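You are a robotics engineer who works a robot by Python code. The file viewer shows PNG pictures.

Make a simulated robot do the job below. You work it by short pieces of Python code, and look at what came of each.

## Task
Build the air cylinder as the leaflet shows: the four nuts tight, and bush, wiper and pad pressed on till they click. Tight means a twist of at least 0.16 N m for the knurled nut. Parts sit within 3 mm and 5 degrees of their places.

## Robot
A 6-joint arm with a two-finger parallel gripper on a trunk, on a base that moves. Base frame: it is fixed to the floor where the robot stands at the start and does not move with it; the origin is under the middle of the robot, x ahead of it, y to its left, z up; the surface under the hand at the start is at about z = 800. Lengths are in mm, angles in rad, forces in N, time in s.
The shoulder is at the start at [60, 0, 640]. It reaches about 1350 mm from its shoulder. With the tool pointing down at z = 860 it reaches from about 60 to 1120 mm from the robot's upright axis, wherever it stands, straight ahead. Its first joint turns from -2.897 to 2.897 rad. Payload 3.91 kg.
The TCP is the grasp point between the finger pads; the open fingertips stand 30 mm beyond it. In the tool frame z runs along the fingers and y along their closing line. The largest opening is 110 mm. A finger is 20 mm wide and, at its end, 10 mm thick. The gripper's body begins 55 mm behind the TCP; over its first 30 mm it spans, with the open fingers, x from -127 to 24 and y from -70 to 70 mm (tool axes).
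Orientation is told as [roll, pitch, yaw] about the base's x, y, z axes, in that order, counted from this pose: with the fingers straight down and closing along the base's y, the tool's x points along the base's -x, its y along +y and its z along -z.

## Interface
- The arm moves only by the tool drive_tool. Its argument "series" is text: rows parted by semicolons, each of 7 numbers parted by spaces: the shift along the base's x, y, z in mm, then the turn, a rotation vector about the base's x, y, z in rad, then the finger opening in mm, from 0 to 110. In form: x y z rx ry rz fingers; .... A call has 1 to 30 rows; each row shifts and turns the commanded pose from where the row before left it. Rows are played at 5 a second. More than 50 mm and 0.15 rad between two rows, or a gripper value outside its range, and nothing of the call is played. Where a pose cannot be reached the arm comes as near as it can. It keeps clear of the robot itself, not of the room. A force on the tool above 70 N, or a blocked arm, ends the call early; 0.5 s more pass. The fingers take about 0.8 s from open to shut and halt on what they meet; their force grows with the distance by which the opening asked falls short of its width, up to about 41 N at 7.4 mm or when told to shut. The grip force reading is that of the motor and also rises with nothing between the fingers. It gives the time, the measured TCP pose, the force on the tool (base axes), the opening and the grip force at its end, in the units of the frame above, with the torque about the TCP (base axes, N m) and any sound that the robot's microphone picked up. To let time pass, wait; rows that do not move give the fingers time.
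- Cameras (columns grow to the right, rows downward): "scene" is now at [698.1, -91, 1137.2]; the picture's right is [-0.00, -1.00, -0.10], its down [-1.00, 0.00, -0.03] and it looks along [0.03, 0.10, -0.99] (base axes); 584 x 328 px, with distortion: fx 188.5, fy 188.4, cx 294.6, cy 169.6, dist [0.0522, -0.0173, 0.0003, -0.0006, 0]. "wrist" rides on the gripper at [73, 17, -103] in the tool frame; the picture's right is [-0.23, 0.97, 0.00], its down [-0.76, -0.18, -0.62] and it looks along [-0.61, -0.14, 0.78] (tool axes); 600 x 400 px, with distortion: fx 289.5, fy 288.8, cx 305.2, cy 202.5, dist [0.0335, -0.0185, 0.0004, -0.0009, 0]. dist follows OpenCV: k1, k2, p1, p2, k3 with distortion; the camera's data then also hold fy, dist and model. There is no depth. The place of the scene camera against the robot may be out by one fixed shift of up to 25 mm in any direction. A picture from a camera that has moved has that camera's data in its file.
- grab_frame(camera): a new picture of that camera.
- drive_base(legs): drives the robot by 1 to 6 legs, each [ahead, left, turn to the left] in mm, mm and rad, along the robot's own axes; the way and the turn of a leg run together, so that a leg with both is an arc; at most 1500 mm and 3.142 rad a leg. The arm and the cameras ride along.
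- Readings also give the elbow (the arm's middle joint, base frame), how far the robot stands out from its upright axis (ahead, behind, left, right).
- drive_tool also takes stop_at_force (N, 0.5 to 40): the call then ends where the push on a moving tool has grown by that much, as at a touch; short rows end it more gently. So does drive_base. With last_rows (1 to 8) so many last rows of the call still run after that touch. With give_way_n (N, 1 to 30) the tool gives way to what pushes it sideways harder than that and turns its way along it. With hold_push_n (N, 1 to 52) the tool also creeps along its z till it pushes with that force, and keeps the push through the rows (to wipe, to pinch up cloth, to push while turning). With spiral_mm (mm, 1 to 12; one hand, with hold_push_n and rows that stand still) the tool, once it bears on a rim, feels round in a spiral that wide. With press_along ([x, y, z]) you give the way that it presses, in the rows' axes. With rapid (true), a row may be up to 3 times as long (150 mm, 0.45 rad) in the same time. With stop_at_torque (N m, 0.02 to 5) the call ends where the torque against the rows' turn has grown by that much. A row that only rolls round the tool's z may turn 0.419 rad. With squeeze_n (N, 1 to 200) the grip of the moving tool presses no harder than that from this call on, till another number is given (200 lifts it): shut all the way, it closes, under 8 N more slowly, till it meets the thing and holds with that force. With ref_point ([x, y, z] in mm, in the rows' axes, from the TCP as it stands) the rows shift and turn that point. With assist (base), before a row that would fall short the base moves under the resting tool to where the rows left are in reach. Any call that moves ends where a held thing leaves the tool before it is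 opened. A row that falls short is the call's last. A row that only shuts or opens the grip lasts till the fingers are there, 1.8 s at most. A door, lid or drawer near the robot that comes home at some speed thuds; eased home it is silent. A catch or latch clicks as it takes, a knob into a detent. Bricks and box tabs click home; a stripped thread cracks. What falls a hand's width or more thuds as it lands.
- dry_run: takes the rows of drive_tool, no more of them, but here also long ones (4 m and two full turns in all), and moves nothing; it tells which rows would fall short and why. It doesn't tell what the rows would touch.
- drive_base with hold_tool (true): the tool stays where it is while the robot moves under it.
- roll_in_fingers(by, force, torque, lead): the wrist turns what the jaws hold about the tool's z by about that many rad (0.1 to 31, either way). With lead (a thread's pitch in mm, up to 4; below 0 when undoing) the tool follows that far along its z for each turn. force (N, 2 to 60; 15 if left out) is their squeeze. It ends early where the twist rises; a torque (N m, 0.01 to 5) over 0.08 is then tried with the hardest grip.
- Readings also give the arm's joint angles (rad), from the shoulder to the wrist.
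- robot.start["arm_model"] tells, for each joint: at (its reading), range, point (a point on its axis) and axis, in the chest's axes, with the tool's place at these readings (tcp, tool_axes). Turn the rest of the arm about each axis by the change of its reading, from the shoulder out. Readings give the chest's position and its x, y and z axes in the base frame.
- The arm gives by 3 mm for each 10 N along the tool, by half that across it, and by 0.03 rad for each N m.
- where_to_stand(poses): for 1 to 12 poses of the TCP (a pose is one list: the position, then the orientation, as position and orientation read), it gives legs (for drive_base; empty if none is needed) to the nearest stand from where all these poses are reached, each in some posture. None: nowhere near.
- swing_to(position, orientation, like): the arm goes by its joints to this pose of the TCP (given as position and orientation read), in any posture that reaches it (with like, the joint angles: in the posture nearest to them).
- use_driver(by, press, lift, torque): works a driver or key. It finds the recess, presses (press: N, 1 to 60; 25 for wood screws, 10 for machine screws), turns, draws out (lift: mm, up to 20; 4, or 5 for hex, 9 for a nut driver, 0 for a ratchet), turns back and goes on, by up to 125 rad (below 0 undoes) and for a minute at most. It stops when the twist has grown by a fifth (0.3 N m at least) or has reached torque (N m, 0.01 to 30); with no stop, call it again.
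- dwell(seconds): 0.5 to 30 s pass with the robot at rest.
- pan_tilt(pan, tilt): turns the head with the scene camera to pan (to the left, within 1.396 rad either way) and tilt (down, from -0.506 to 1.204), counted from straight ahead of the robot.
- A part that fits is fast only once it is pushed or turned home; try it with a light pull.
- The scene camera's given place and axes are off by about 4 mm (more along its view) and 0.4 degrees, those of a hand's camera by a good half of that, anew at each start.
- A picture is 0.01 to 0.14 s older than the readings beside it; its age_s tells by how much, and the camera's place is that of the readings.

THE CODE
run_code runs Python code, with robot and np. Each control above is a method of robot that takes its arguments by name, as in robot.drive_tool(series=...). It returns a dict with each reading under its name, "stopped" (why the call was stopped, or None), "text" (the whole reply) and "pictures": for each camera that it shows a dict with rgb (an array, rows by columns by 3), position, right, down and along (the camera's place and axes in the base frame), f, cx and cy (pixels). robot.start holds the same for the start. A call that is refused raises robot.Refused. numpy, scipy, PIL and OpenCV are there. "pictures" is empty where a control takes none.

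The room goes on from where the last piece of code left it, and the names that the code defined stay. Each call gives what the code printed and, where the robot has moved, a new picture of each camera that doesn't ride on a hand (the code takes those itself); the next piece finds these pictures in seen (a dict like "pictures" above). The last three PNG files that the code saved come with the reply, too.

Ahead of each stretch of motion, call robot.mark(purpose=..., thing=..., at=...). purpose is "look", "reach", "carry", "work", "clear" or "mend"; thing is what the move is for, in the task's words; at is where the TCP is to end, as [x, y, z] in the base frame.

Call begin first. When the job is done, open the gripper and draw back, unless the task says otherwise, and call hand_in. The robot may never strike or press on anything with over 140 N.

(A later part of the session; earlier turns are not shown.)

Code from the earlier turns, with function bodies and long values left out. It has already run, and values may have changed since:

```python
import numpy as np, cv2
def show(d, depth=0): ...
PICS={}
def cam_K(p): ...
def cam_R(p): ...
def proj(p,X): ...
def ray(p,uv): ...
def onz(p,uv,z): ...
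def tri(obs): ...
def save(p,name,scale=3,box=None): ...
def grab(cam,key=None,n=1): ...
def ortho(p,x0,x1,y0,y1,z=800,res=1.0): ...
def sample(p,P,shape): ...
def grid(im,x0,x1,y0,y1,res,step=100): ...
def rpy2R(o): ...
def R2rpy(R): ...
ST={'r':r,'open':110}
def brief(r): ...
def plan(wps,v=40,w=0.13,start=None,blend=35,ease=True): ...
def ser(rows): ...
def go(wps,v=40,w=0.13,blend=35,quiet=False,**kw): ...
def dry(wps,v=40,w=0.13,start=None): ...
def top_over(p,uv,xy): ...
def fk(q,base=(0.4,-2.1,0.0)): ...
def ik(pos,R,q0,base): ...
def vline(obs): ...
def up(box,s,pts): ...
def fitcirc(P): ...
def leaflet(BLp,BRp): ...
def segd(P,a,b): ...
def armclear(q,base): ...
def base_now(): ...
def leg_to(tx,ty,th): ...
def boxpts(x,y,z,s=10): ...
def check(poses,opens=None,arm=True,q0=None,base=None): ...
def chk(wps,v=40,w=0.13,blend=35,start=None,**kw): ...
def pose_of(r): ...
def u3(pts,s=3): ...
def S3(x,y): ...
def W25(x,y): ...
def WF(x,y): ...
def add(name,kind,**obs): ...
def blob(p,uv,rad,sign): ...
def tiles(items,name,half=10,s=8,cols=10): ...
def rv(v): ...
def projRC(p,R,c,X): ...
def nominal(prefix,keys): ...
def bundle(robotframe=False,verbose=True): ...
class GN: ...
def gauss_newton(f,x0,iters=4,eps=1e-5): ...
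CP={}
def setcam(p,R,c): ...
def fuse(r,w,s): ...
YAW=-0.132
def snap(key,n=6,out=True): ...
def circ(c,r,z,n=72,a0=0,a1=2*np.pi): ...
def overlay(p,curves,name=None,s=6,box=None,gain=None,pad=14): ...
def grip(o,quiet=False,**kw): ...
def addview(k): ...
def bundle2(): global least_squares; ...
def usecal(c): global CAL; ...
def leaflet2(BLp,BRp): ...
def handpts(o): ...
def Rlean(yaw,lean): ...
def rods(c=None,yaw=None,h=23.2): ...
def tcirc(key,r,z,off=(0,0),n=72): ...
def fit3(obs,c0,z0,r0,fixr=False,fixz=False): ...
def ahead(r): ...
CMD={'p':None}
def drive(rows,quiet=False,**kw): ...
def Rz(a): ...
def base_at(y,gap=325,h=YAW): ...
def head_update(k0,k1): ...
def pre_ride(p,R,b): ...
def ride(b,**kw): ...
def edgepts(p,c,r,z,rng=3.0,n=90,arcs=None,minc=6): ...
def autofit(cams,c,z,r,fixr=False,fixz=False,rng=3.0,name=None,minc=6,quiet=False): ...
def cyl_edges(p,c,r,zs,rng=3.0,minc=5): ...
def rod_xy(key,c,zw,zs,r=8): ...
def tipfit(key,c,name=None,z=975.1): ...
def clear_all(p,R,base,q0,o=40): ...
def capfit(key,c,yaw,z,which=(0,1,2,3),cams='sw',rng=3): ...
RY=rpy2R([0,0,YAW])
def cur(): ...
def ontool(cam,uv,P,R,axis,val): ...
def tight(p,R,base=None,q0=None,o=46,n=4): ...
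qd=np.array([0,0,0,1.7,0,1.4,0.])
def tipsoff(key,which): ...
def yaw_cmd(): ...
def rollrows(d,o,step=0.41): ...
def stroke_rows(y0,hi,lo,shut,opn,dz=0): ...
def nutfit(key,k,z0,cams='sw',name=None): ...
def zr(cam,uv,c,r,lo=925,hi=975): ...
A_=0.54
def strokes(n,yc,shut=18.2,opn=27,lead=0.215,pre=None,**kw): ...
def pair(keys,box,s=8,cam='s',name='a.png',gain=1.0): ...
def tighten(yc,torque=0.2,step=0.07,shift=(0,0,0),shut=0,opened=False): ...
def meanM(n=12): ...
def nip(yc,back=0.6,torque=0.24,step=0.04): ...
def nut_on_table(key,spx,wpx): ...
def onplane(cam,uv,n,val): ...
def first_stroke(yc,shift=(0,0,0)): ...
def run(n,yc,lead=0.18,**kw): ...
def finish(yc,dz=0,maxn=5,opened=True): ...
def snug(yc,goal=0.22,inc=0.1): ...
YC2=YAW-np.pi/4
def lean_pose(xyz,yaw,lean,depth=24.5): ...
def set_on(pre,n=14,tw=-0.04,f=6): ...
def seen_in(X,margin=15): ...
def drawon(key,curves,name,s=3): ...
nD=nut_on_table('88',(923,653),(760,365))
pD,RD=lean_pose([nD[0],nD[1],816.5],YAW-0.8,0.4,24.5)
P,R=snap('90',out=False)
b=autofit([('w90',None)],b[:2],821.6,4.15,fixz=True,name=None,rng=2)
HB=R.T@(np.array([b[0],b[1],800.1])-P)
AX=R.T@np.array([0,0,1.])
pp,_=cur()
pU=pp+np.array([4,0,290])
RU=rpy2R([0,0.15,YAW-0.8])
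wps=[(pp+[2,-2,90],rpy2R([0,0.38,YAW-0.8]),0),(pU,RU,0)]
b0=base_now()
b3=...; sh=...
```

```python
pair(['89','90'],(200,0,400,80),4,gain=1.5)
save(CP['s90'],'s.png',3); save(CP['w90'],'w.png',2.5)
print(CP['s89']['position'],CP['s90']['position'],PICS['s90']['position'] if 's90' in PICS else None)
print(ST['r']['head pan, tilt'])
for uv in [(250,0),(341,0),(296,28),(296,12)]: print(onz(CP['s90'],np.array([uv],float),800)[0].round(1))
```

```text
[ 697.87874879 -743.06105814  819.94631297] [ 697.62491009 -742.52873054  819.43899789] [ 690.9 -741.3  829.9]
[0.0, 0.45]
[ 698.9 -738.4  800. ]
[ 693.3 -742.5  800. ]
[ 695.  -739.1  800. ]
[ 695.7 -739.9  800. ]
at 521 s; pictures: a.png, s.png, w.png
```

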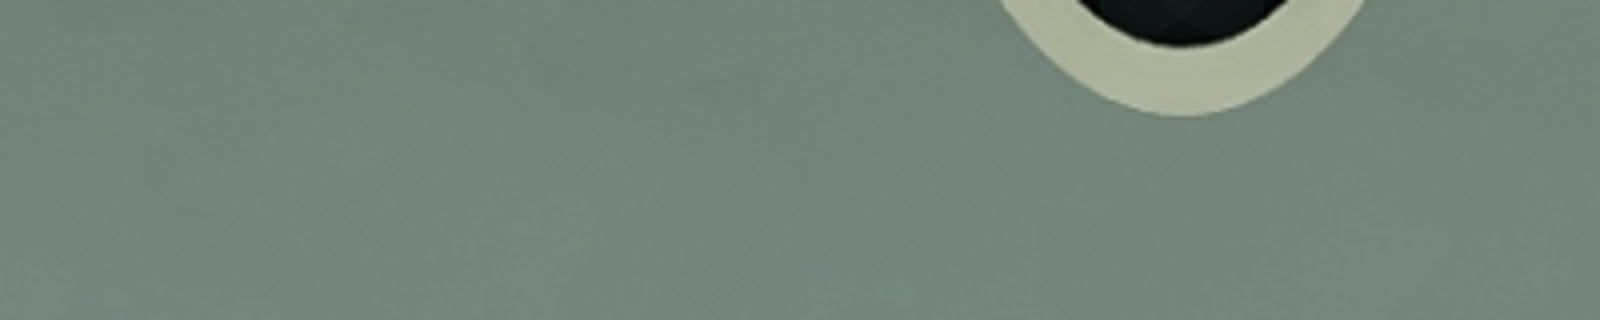

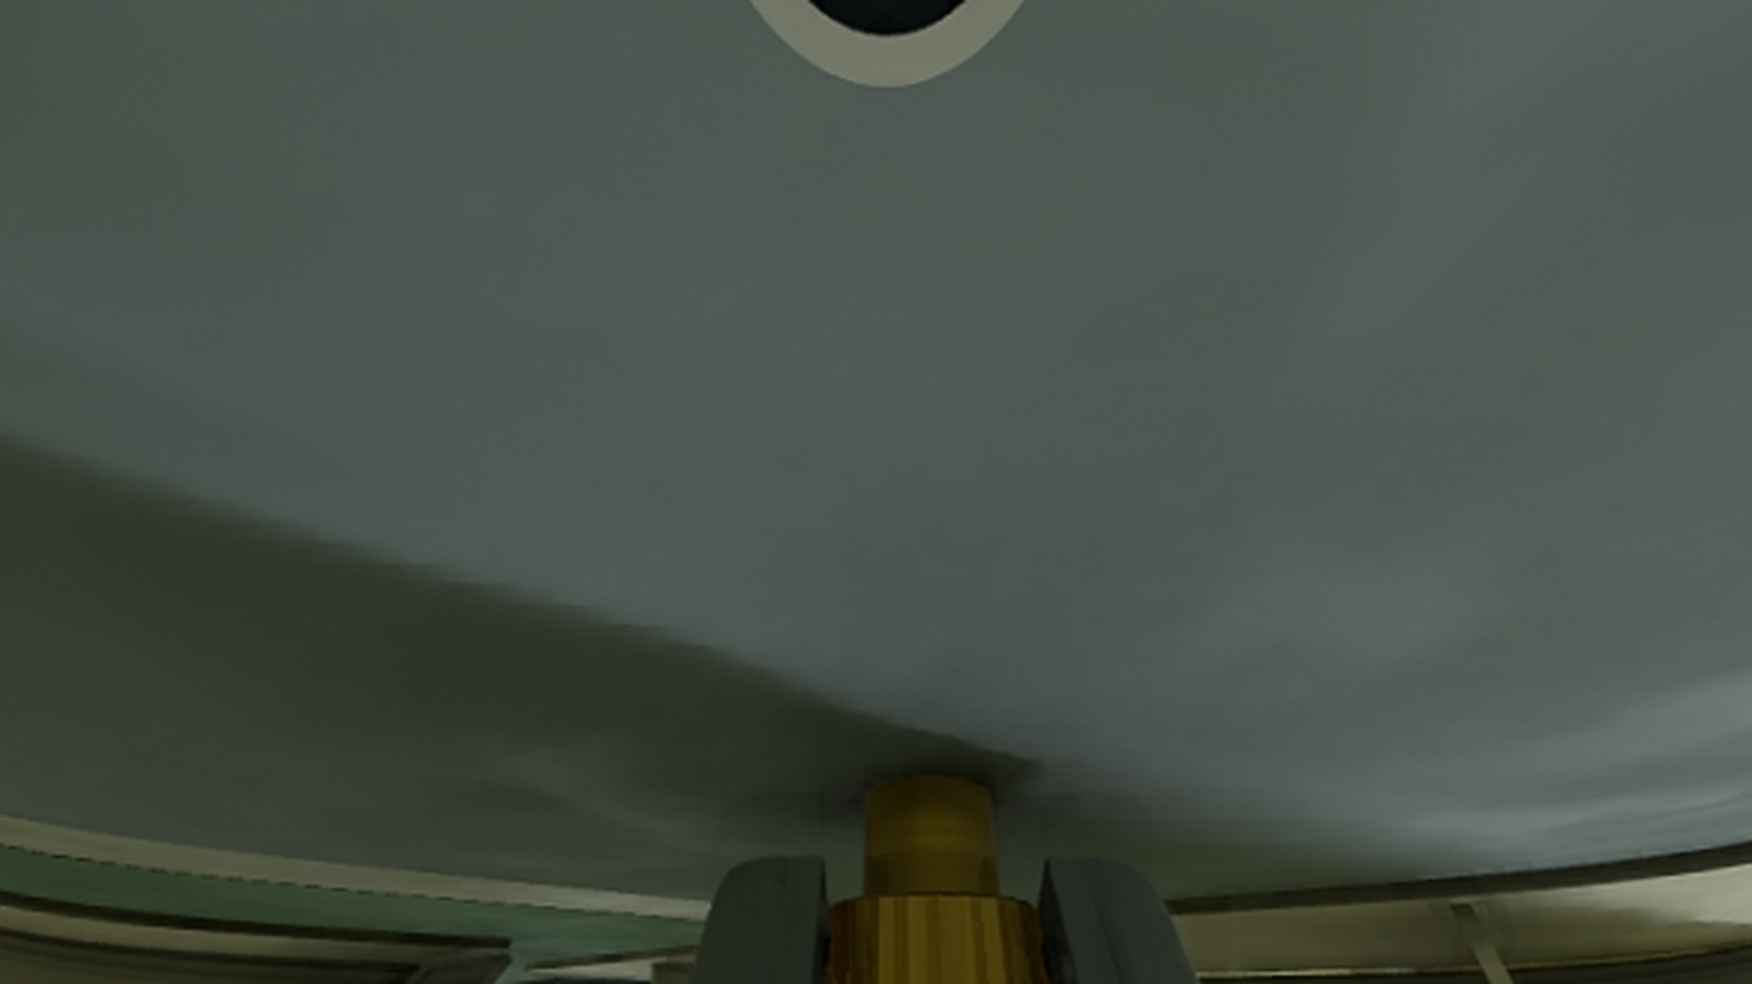

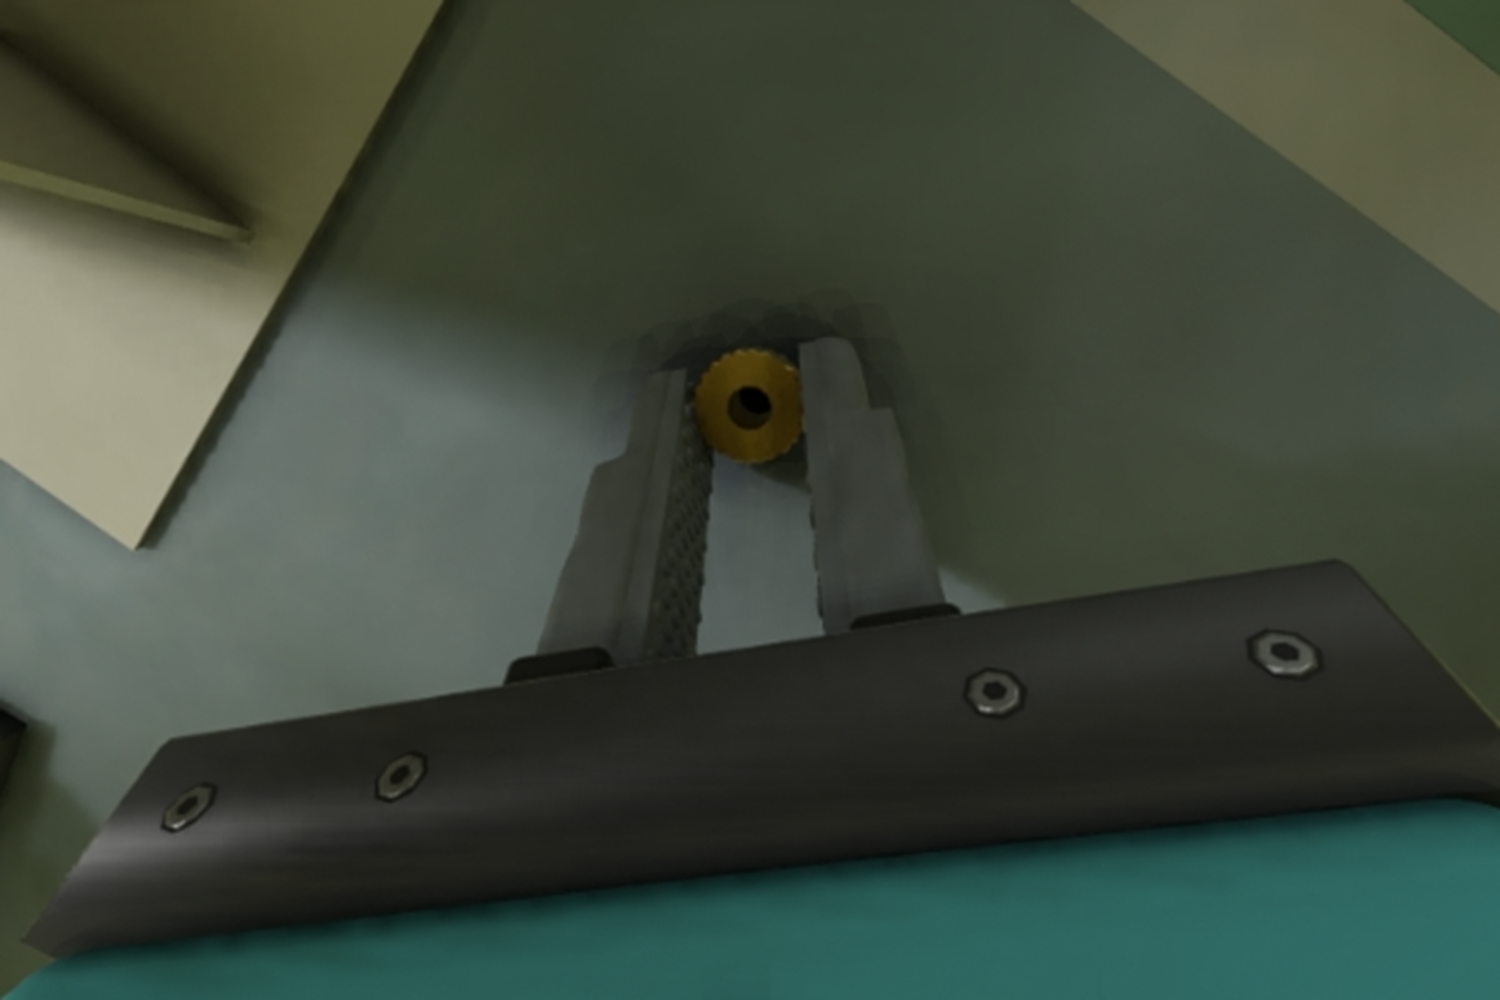

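```python
robot.mark(purpose="carry",thing="knurled nut",at=[571,-219,978])
r=go(wps,v=38)
b3=base_at(-620,326)
r=ride(b3)
RH=rpy2R([0.001,0.402,YC2])
print(RH@AX)
tgt=np.array([*rods()[1],958.])+[0,-0.4,0]-RH@HB
wps=[(tgt+[12,8,85],rpy2R([0,0.33,YC2]),0),(tgt+[0,0,25],RH,0),(tgt,RH,0)]
rows=chk(wps,v=36,blend=20)
rows_,poses=plan(wps,36,0.13,blend=20)
for (p_,R_) in poses: print(np.round(p_), tight(p_,R_,o=21,n=3))
```

```text
t 523.8 pos [661.9, -692.4, 1129.8] ori [0.0, 0.152, -0.934] F [-0.3, -1.3, 0.5] M [-0.03, -0.01, 0.01] w 20.4 g 25.5 stop None
    joint angles: [-0.651, 0.377, 0.0, 0.977, 0.155, 1.799, 1.482]
    joints allow a turn about the tool's z of: [1.222, -4.189]
    actual-cmd [ 1.2 -0.8  0.7] [ 0.0016  0.0012 -0.002 ]
t 526.7 pos [722.5, -206.4, 1128.8] ori [0.002, 0.148, -0.927] F [0.7, -0.3, 0.0] M [0.02, 0.0, 0.03] w 20.4 g 25.7 stop None
    joint angles: [-0.651, 0.375, 0.0, 0.979, 0.15, 1.796, 1.48]
base [-2.200e+00 -6.192e+02 -1.290e-01]
[-1.66199215e-04  2.44619464e-03  9.99996994e-01]
9 rows
close: {'fing-cyl': (17, 8), 'head-air': (37, 7)} ik err 0.0 q end [-0.67  0.11  0.    1.62  0.4   1.47  1.41]
[ 712. -207. 1125.] (array([-0.65,  0.36,  0.  ,  1.02,  0.17,  1.77,  1.48]), 0.0, [('head-signal', 96), ('fing-signal', 110), ('head-wall', 125)])
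[ 691. -208. 1118.] (array([-0.66,  0.32,  0.  ,  1.1 ,  0.19,  1.74,  1.49]), 0.0, [('head-signal', 92), ('fing-signal', 124), ('palm-signal', 132)])
[ 659. -209. 1107.] (array([-0.67,  0.26,  0.  ,  1.2 ,  0.23,  1.7 ,  1.49]), 0.0, [('head-signal', 96), ('head-air', 135), ('palm-air', 138)])
[ 628. -211. 1097.] (array([-0.68,  0.21,  0.  ,  1.3 ,  0.27,  1.66,  1.49]), 0.0, [('head-air', 104), ('head-signal', 110), ('fing-cyl', 112)])
[ 597. -212. 1086.] (array([-0.69,  0.15,  0.  ,  1.39,  0.31,  1.63,  1.49]), 0.0, [('head-air', 72), ('fing-cyl', 91), ('palm-air', 113)])
[ 580. -215. 1062.] (array([-0.68,  0.12,  0.  ,  1.47,  0.35,  1.58,  1.47]), 0.0, [('head-air', 47), ('fing-cyl', 67), ('palm-air', 101)])
[ 574. -219. 1030.] (array([-0.67,  0.11,  0.  ,  1.56,  0.39,  1.53,  1.43]), 0.0, [('head-air', 39), ('fing-cyl', 39), ('wrist-air', 76)])
[ 572. -221. 1008.] (array([-0.67,  0.11,  0.  ,  1.6 ,  0.4 ,  1.49,  1.41]), 0.0, [('fing-cyl', 27), ('head-air', 37), ('wrist-air', 66)])
[ 572. -221.  997.] (array([-0.67,  0.11,  0.  ,  1.62,  0.4 ,  1.47,  1.41]), 0.0, [('fing-cyl', 20), ('head-air', 37), ('wrist-air', 62)])
at 527 s; pictures: scene
```

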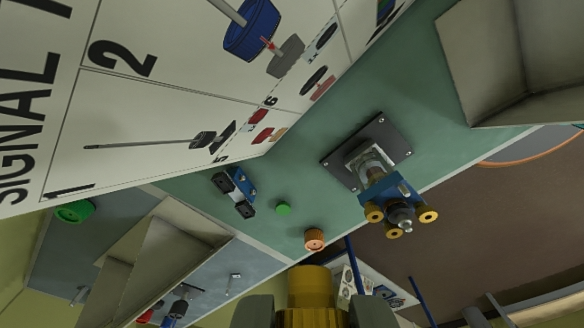

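```python
RH=rpy2R([0.0,0.402,YC2+0.35])
tgt=np.array([*rods()[1],958.])+[0,-0.4,0]-RH@HB
wps=[(tgt+[14,8,85],rpy2R([0,0.33,YC2+0.35]),0),(tgt+[0,0,25],RH,0),(tgt,RH,0)]
rows=chk(wps,v=36,blend=20)
rows_,poses=plan(wps,36,0.13,blend=20)
mn=[tight(p_,R_,o=21,n=2) for p_,R_ in poses]; print([m[1:] for m in mn])
if max(m[1] for m in mn)<1:
    r=go(wps,v=36,blend=20)
    P,R=snap('91')
    nb=P+R@HB; print(nb,R@AX,rods()[1])
```

```text
9 rows
close: {'fing-cyl': (17, 8)} ik err 0.0 q end [-0.68  0.16  0.    1.55  0.36  1.61  1.1 ]
[(0.0, [('head-signal', 96), ('fing-signal', 110)]), (0.0, [('head-signal', 89), ('fing-signal', 125)]), (0.0, [('head-signal', 89), ('fing-cyl', 139)]), (0.0, [('head-signal', 98), ('fing-cyl', 114)]), (0.0, [('fing-cyl', 93), ('palm-air', 109)]), (0.0, [('fing-cyl', 67), ('head-air', 92)]), (0.0, [('fing-cyl', 37), ('palm-air', 79)]), (0.0, [('fing-cyl', 22), ('palm-air', 73)]), (0.0, [('fing-cyl', 20), ('palm-air', 70)])]
t 529.0 pos [573.9, -216.5, 996.3] ori [-0.003, 0.399, -0.569] F [-0.7, -0.4, -0.7] M [0.01, 0.02, -0.03] w 20.4 g 25.7 stop None
    joint angles: [-0.688, 0.157, 0.0, 1.552, 0.356, 1.609, 1.11]
    joints allow a turn about the tool's z of: [1.92, -4.014]
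    actual-cmd [-0.5  1.2 -0.6] [-0.0039 -0.001  -0.0004]
fused [ 573.14 -216.32  996.92] [-0.0038  0.3994 -0.5703]
[ 563.80457128 -210.72155179  958.03341174] [-8.20025968e-04  7.42633785e-03  9.99972088e-01] [ 565.04466037 -211.55168944]
at 529 s; pictures: scene, s.png, w.png
```

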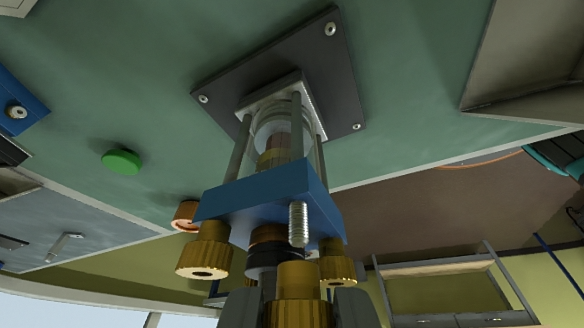

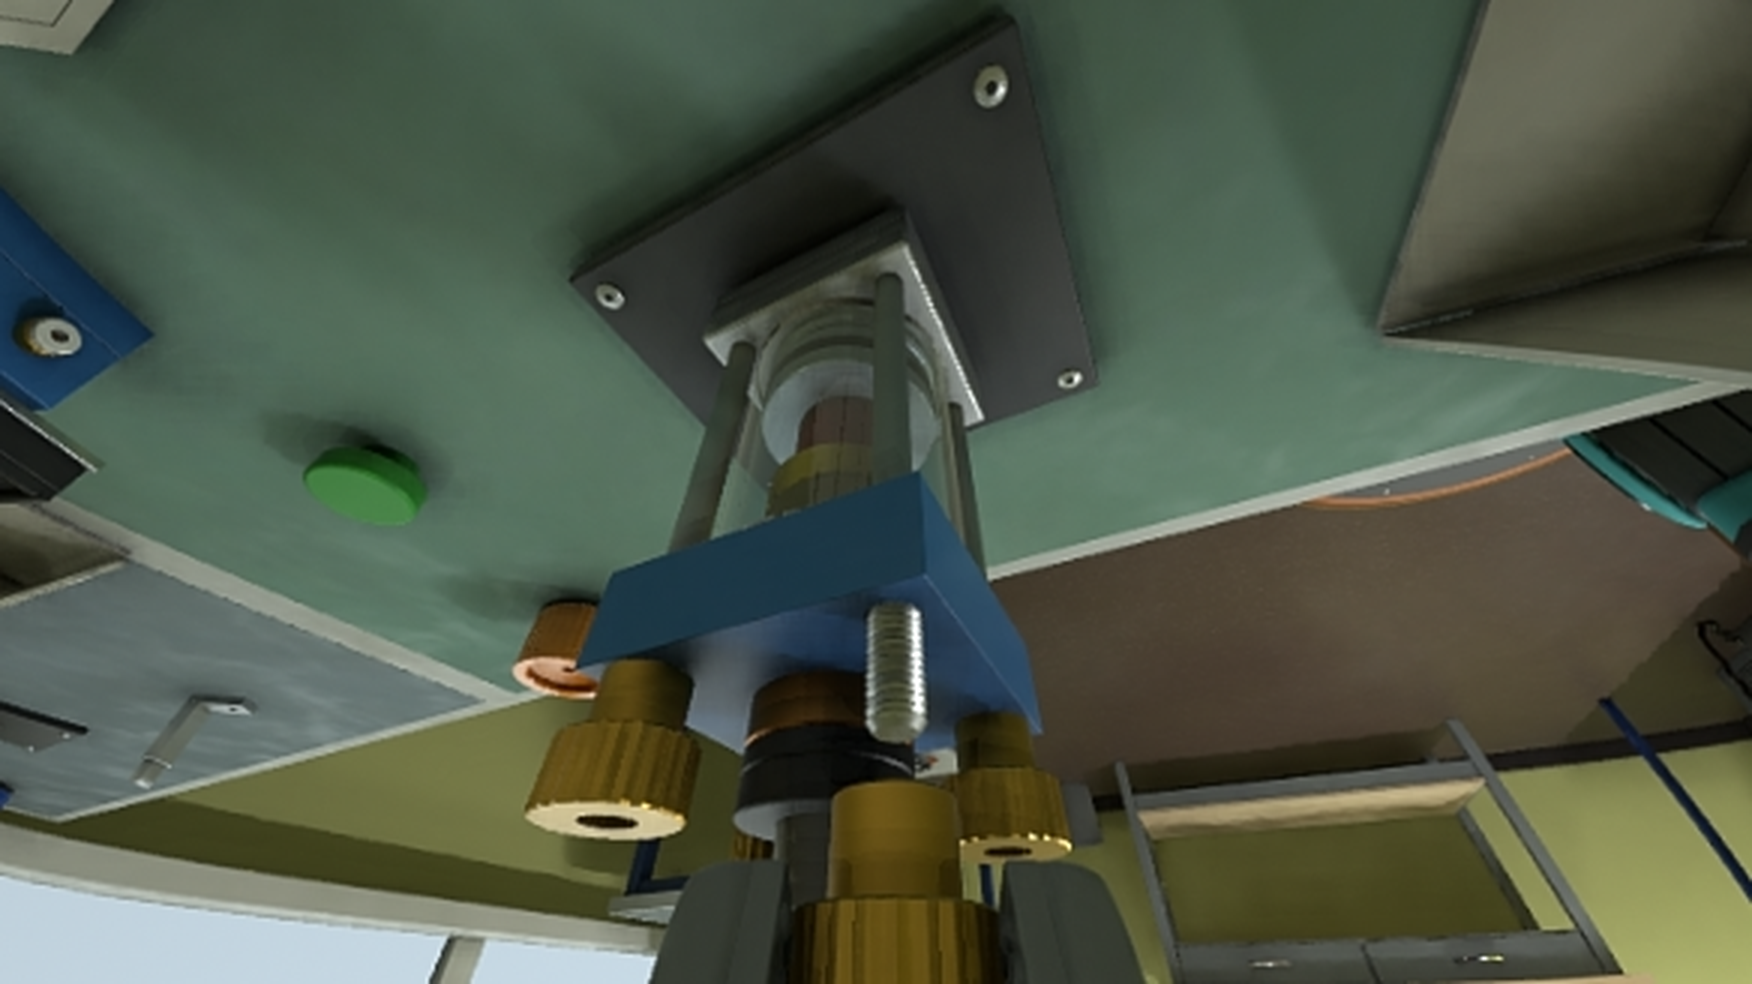

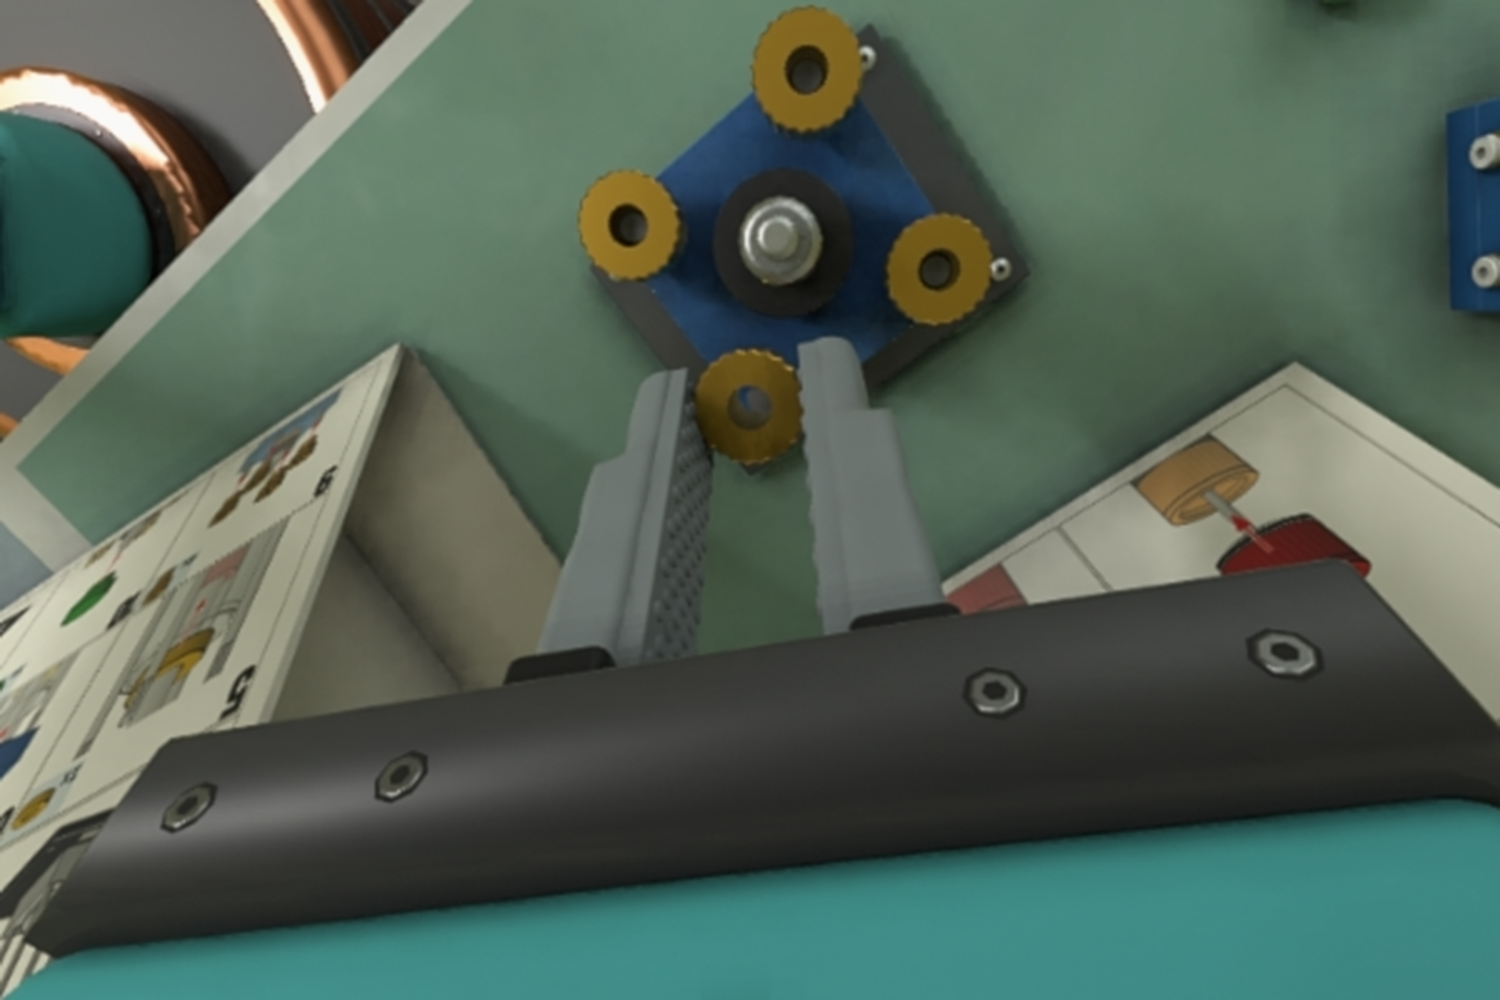

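```python
def nutsoff(key,ks):
    o=[]
    for k in ks:
        f_=autofit([('w'+key,None)],np.array(rods()[k]),955.4,4.17,fixz=True,quiet=True,rng=2); o.append(f_[:2]-rods()[k]); print(k,np.round(o[-1],2),round(f_[3],2))
    return np.mean(o,0)
off=nutsoff('91',[0,2,3])
nt=P+R@(HB+21.5*AX); f_=autofit([('w91',None)],nt[:2],nt[2],4.15,fixz=True,rng=2); print(nt)
print('nut-rod',nb[:2]-rods()[1]-off, 'actual-cmd',P-CMD['p'])
cs=[circ(rods()[1]+off,2.9,950.3),circ(rods()[1]+off,4,934),circ(nb[:2],7.4,nb[2]),circ(nt[:2],10.75,nt[2]-11)]
overlay(CP['s91'],cs,'a.png',None)
cs=[circ(rods()[1]+off,2.9,950.3),circ(nb[:2],4.15,nb[2]),circ(nt[:2],4.15,nt[2])]
overlay(CP['w91'],cs,'b.png',None,gain=1.5)
```

```text
0 [ 0.48 -0.71] 4.15
2 [ 0.51 -0.72] 4.2
3 [ 0.54 -0.7 ] 4.15
fit [ 563.78 -210.49  979.53    4.25] med 0.03 [90]
[ 563.78694073 -210.56188552  979.53281163]
nut-rod [-1.75077656  1.54038053] actual-cmd [-1.26062915  1.38853815  0.06148373]
a.png box (251, 186, 345, 320) s 8
b.png box (276, 135, 324, 185) s 14
at 529 s; pictures: a.png, b.png
```

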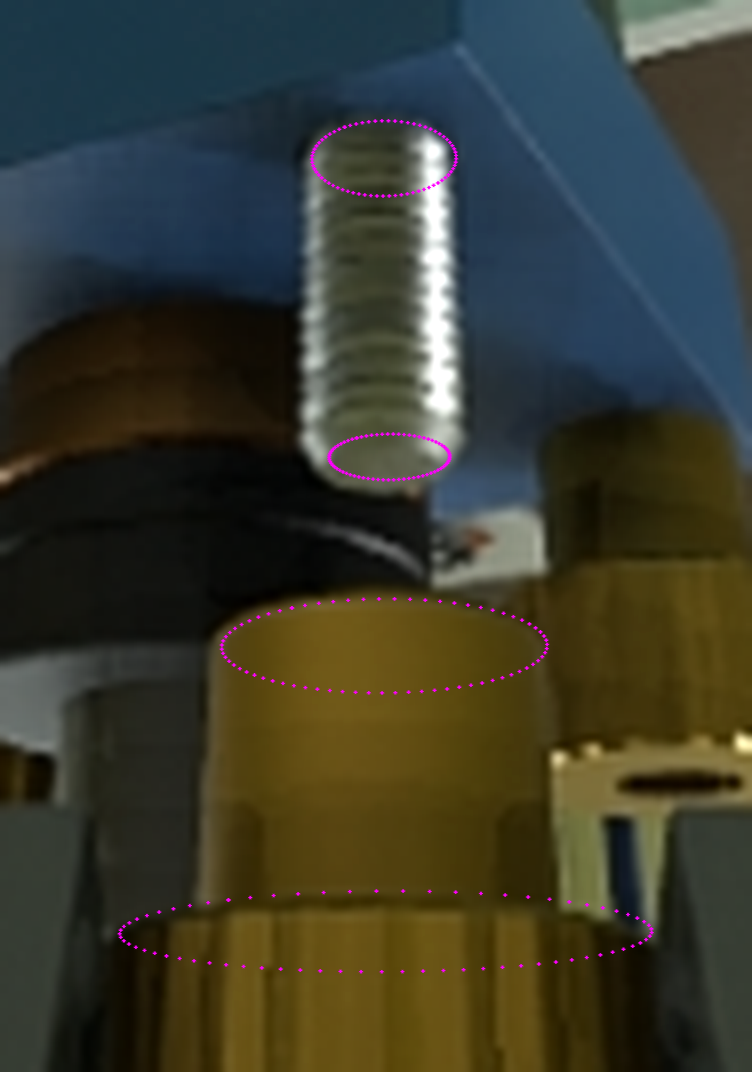

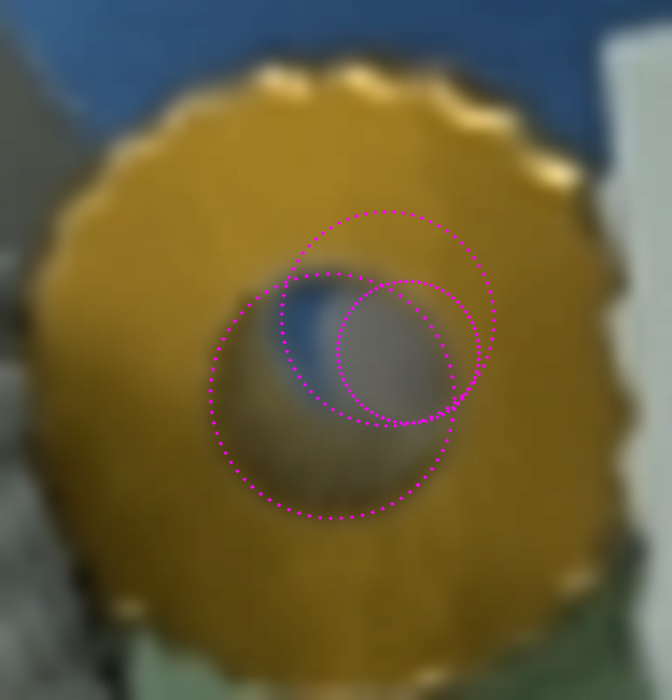

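```python
r=drive([[1.2,-1.0,-2,0,0,0,0],[0,0,-1.7,0,0,0,0],[0,0,-1.2,0,0,0,0]],stop_at_force=4)
P,R=snap('92',out=False); nb=P+R@HB; print(nb,R@AX)
off=nutsoff('92',[0,2,3]); print('nut-rod',nb[:2]-rods()[1]-off, 'actual-cmd',P-CMD['p'])
save(CP['w92'],'b.png',12,(276,135,324,185))
```

```text
t 529.8 pos [575.2, -217.2, 993.5] ori [-0.003, 0.399, -0.569] F [0.0, 0.1, -1.4] M [0.0, 0.0, 0.01] w 20.4 g 25.4 stop None
    joint angles: [-0.684, 0.159, 0.0, 1.557, 0.356, 1.604, 1.105]
    joints allow a turn about the tool's z of: [1.92, -4.014]
    actual-cmd [-0.4  1.5  1.5] [-0.0039 -0.001  -0.0004]
fused [ 574.61 -217.67  993.51] [-0.0035  0.3994 -0.5702]
[ 565.27838978 -212.06277872  954.63351158] [-9.07646815e-04  7.11225496e-03  9.99974296e-01]
0 [ 0.34 -0.55] 4.17
2 [ 0.36 -0.54] 4.2
3 [ 0.39 -0.57] 4.17
nut-rod [-0.12686818  0.04217571] actual-cmd [-0.99058129  1.03452015  1.56064519]
at 530 s; pictures: scene, b.png
```

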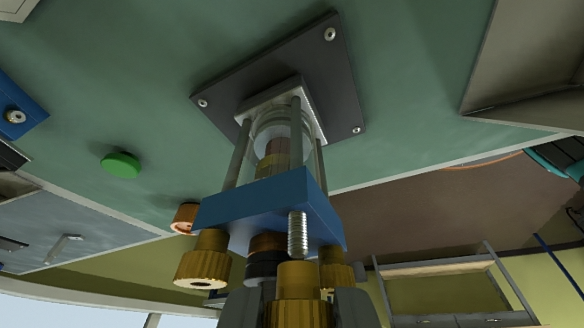

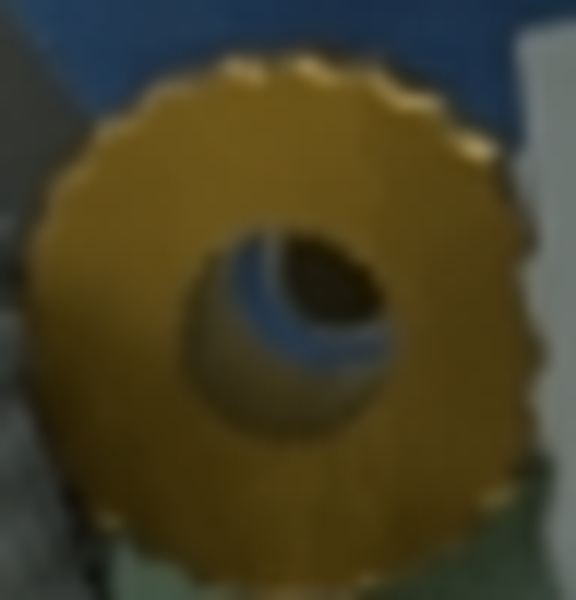

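```python
pk,Rk=cur()
r=drive([[0,0,-1.2,0,0,0,0]]*14,stop_at_force=5)
if CMD['p'] is None: CMD['p']=np.array([pk[0],pk[1],r['position'][2]]); CMD['R']=Rk
P,R=snap('93',out=False); nb=P+R@HB; print(nb,R@AX)
save(CP['s93'],'s.png',3)
```

```text
t 533.1 pos [574.7, -218.7, 978.5] ori [-0.003, 0.399, -0.569] F [-3.5, 0.9, -1.1] M [0.01, 0.01, 0.01] w 20.4 g 25.4 stop stopped in row 14: the force on the tool changed by as much as was asked; the commanded pose now lies on the row's line, as far along as the tool got
    joint angles: [-0.684, 0.161, 0.0, 1.581, 0.356, 1.58, 1.094]
    joints allow a turn about the tool's z of: [1.92, -4.014]
    stopped in row 14: the force on the tool changed by as much as was asked; the commanded pose now lies on the row's line, as far along as the tool got
fused [ 574.56 -218.01  977.89] [-0.0038  0.3998 -0.5699]
[ 565.20637912 -212.41042904  939.0098009 ] [-4.39575998e-04  7.18697435e-03  9.99974077e-01]
at 533 s; pictures: scene, s.png
```

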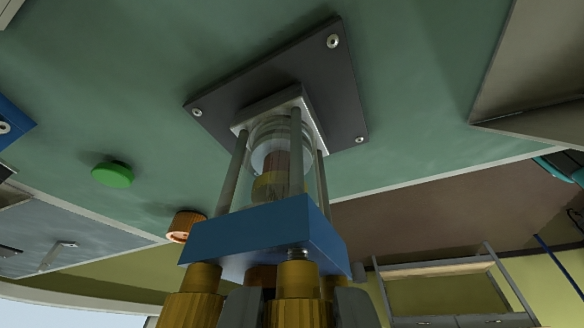

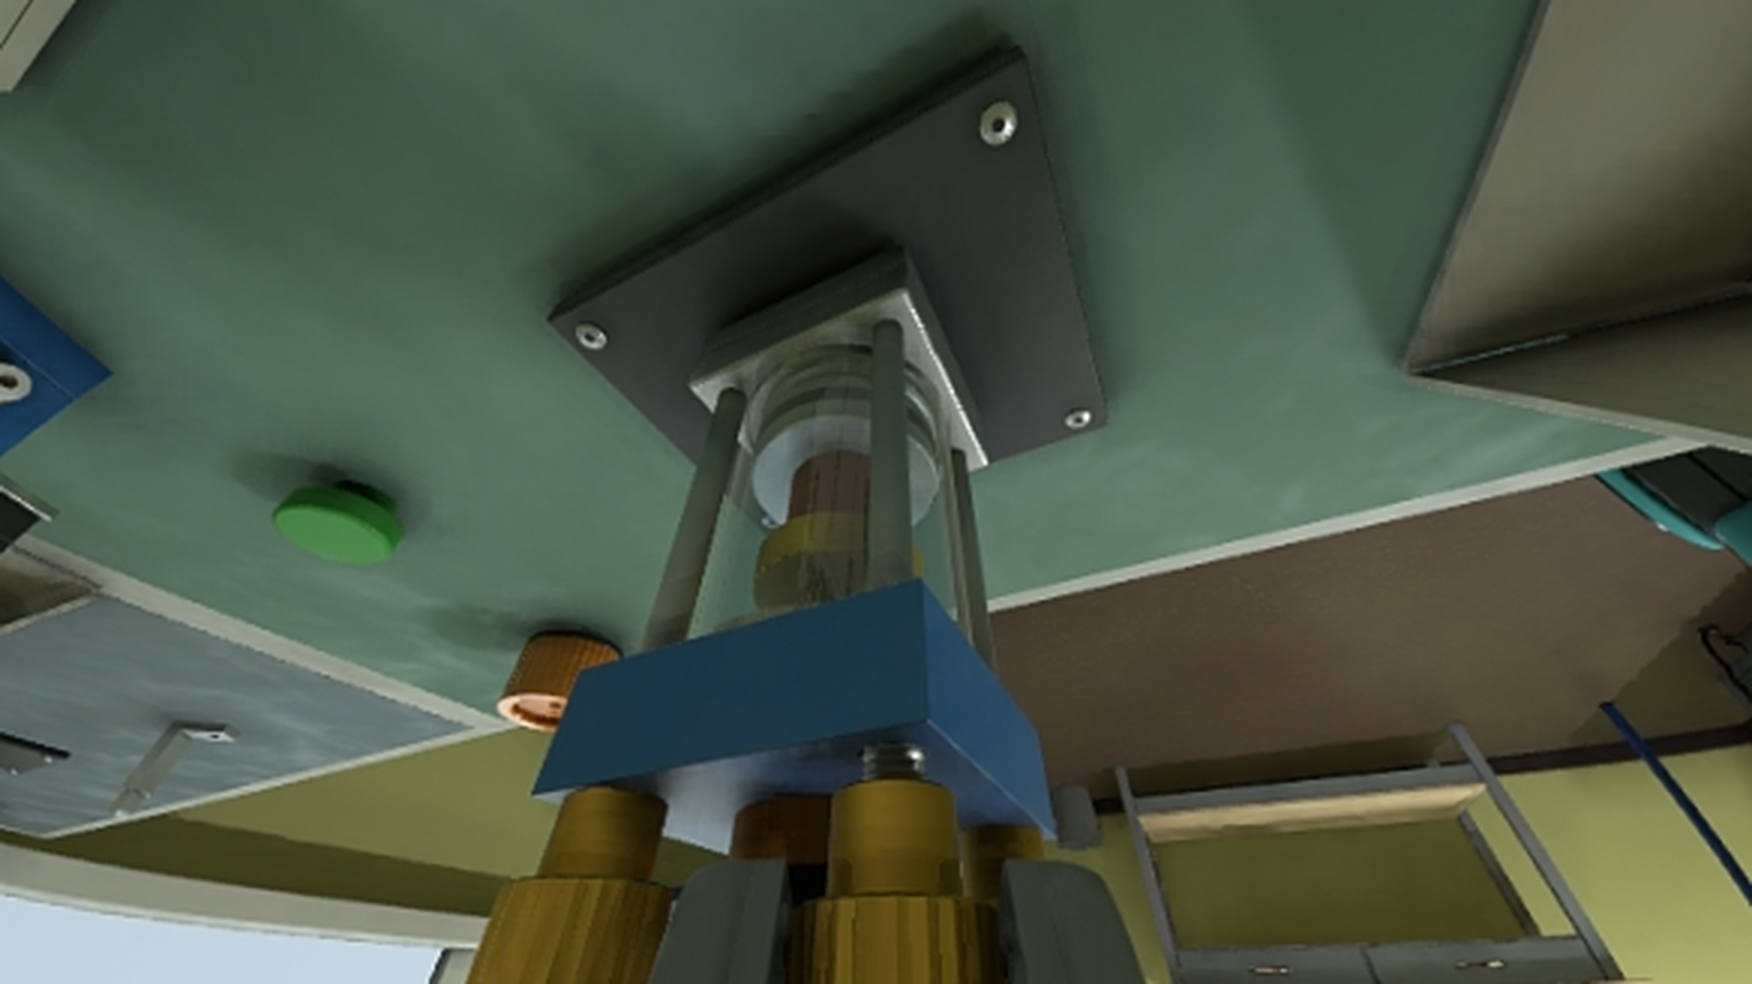

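```python
robot.mark(purpose="work",thing="knurled nut",at=[565.3,-212.1,977])
grip(29,quiet=True,squeeze_n=200)
RT=rpy2R([0.002,0.001,YC2+0.38])
r=go([([565.6,-212.4,982.0],RT,28)],v=20,w=0.09)
P,R=snap('94',out=False); print(P,R2rpy(R)); print(nutfit('94',1,960.5,cams='w'))
save(CP['w94'],'w.png',2.5); save(CP['s94'],'s.png',3)
```

```text
t 535.6 pos [565.4, -211.3, 980.4] ori [0.0, 0.0, -0.539] F [0.6, -0.5, 0.6] M [0.04, -0.02, 0.01] w 28.7 g 0.0 stop None
    joint angles: [-0.812, 0.101, 0.0, 1.62, -0.002, 1.417, 1.22]
    joints allow a turn about the tool's z of: [1.745, -4.189]
    actual-cmd [-0.2  1.1 -1.6] [-0.0022  0.0002 -0.0016]
fused [ 565.38 -210.81  980.6 ] [-6.000e-04 -2.000e-04 -5.393e-01]
[ 565.37987073 -210.8128099   980.60300964] [-5.89261482e-04 -1.56922514e-04 -5.39301837e-01]
(array([ 565.31, -212.01,  960.17]), array([-0.55, -1.05, 20.43]))
at 536 s; pictures: scene, w.png, s.png
```

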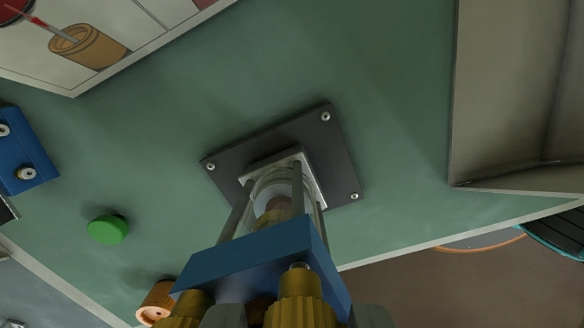

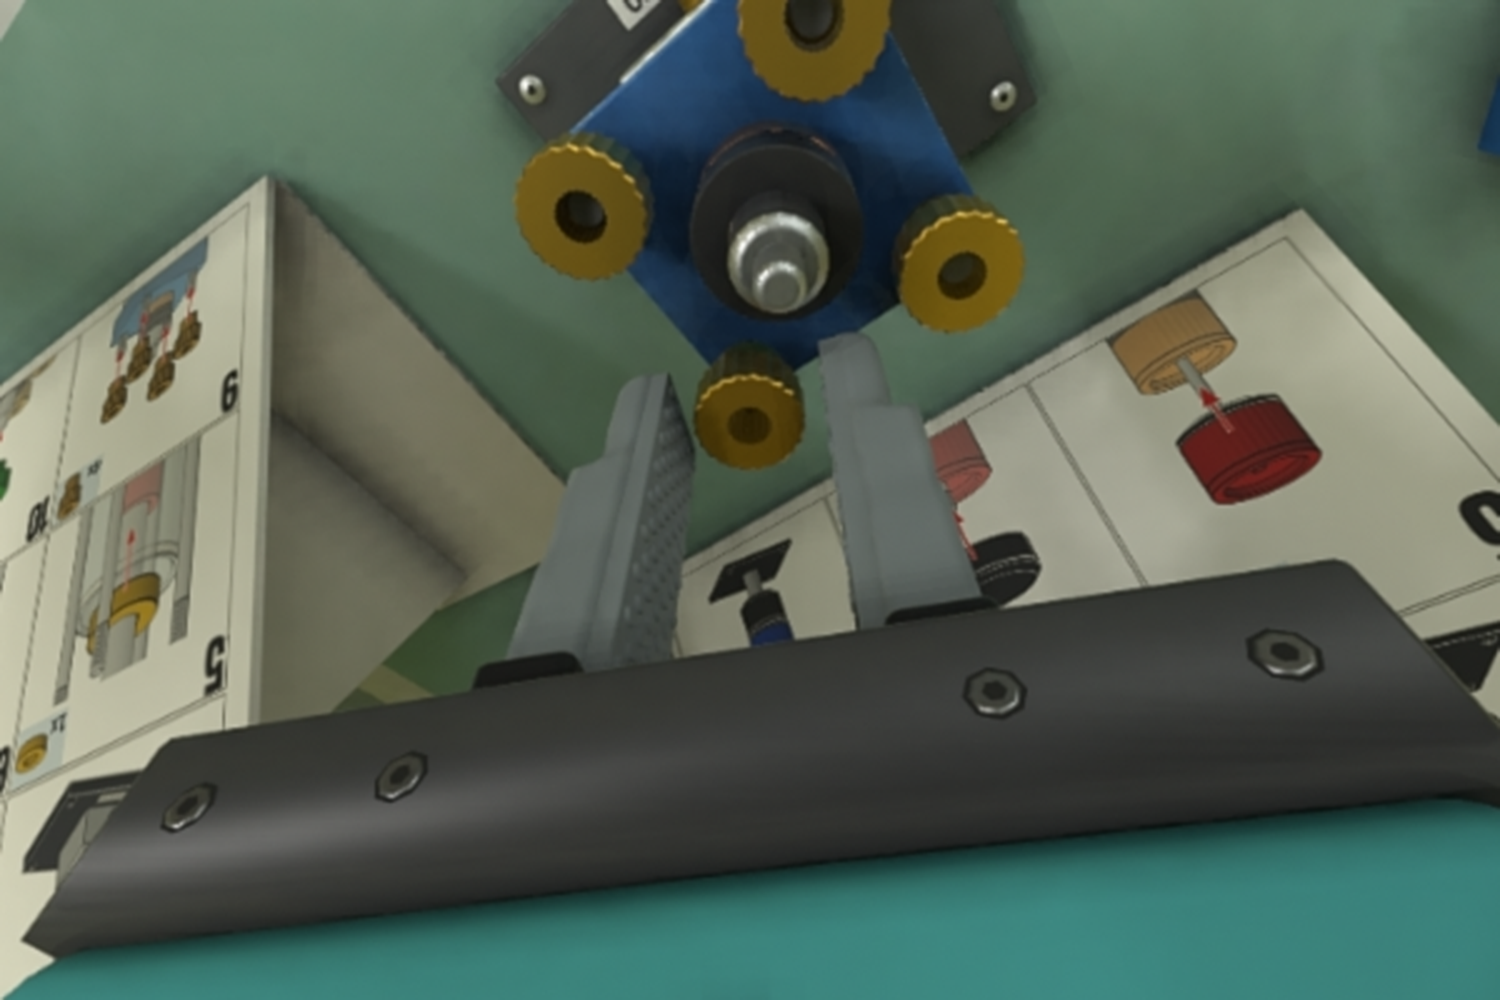

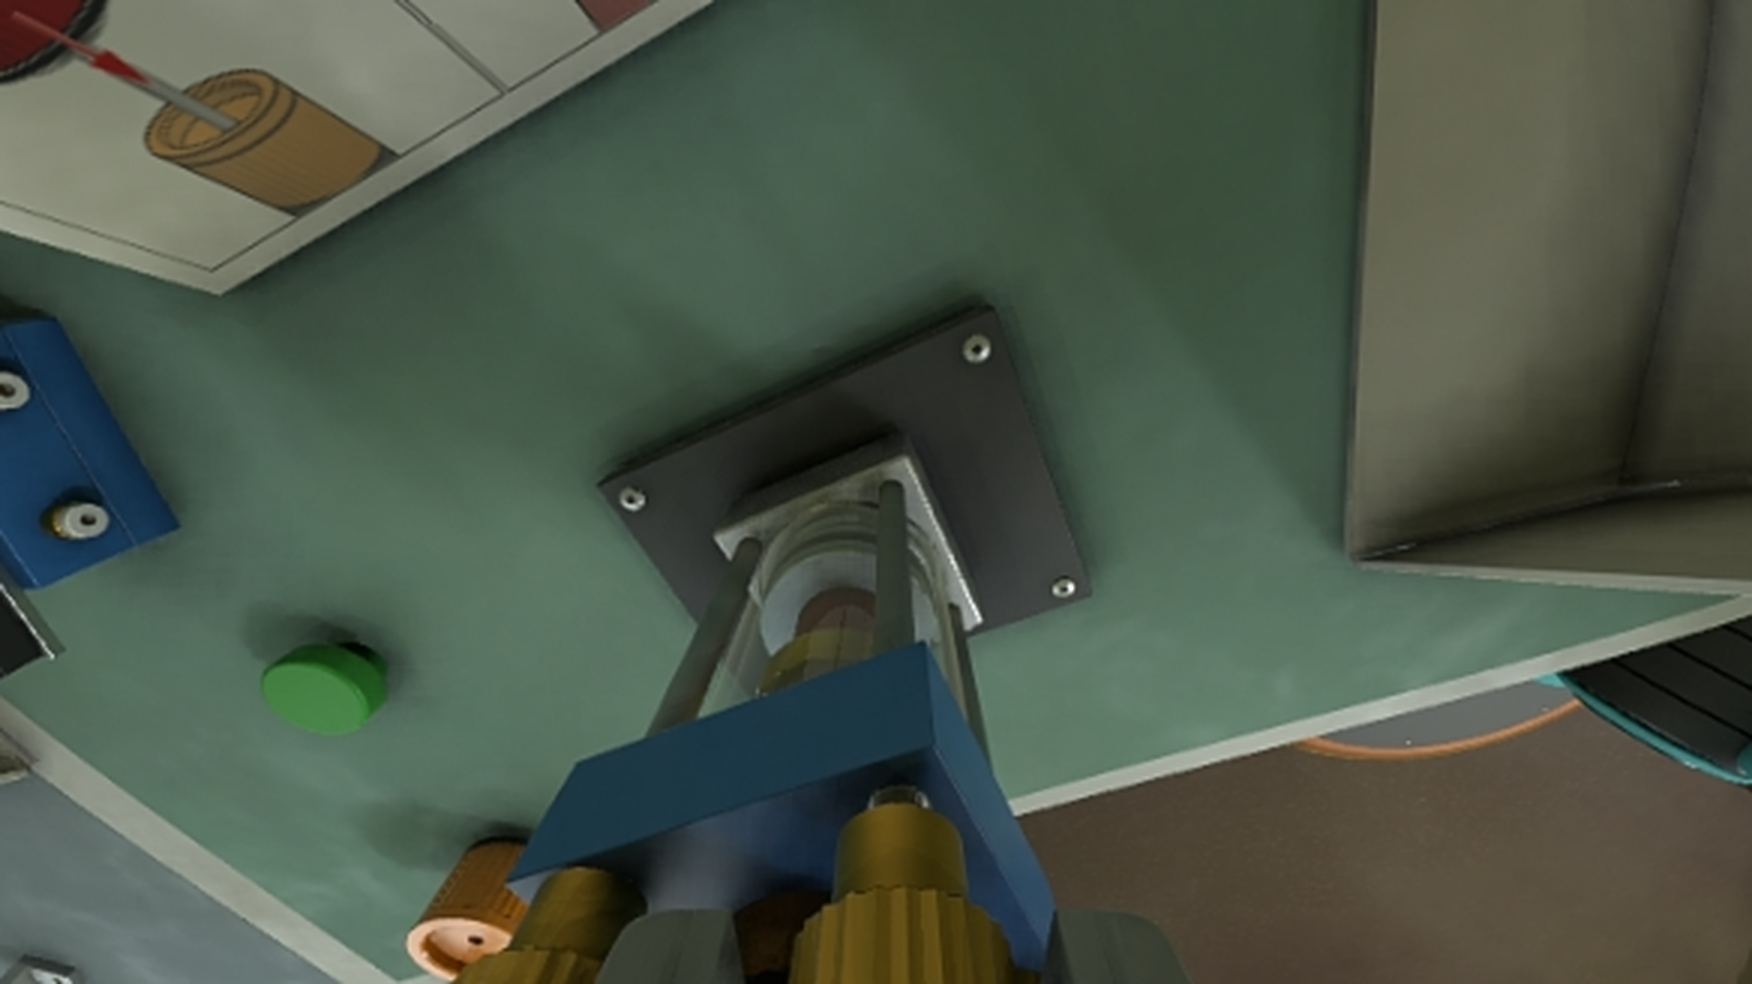

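```python
d=YC2+A_-yaw_cmd()
rows=[[0,-0.1,0,0,0,0.08,27],[0,0,0,0,0,d-0.08,27],[0,0,0,0,0,0,18.2]]
f=rollrows(-2*A_,18.2,step=0.14)
for x_ in f: x_[2]=-0.3/len(f)
rows+=f+[[0,0,0,0,0,0,27]]+rollrows(2*A_,27)
r=drive(rows,stop_at_torque=0.1)
if not r['stopped']:
    r=run(6,YC2,lead=0.2)
P,R=snap('95',out=False); print(P,R2rpy(R),CMD['p']); print(nutfit('95',1,959.5,cams='w'))
pair(['94','95'],(255,230,335,310),9)
```

```text
t 540.2 pos [564.2, -210.9, 980.8] ori [0.004, 0.004, -0.37] F [-0.1, 0.1, 0.4] M [-0.01, -0.02, -0.01] w 27.2 g 0.0 stop None
    joint angles: [-0.81, 0.099, 0.0, 1.623, 0.003, 1.415, 1.049]
    joints allow a turn about the tool's z of: [1.92, -4.014]
    actual-cmd [-1.4  1.6 -0.9] [0.003  0.0021 0.0074]
3 547.6 [565.0, -212.0, 980.3] [0.002, 0.006, -0.371] [-0.1, 0.0, -0.1] [0.02, -0.03, -0.02] 27.0 None None
6 555.0 [564.7, -211.4, 980.8] [0.002, -0.004, -0.374] [0.7, 0.4, 0.4] [0.02, 0.0, -0.01] 26.9 None None
fused [ 564.83 -211.66  979.87] [ 0.0013 -0.0022 -0.3753]
[ 564.83035622 -211.65904606  979.8694241 ] [ 0.00127803 -0.00224138 -0.3752574 ] [ 565.6 -212.5  980.5]
(array([ 565.12, -212.47,  958.74]), array([-0.51, -0.67, 21.13]))
at 555 s; pictures: scene, a.png
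```

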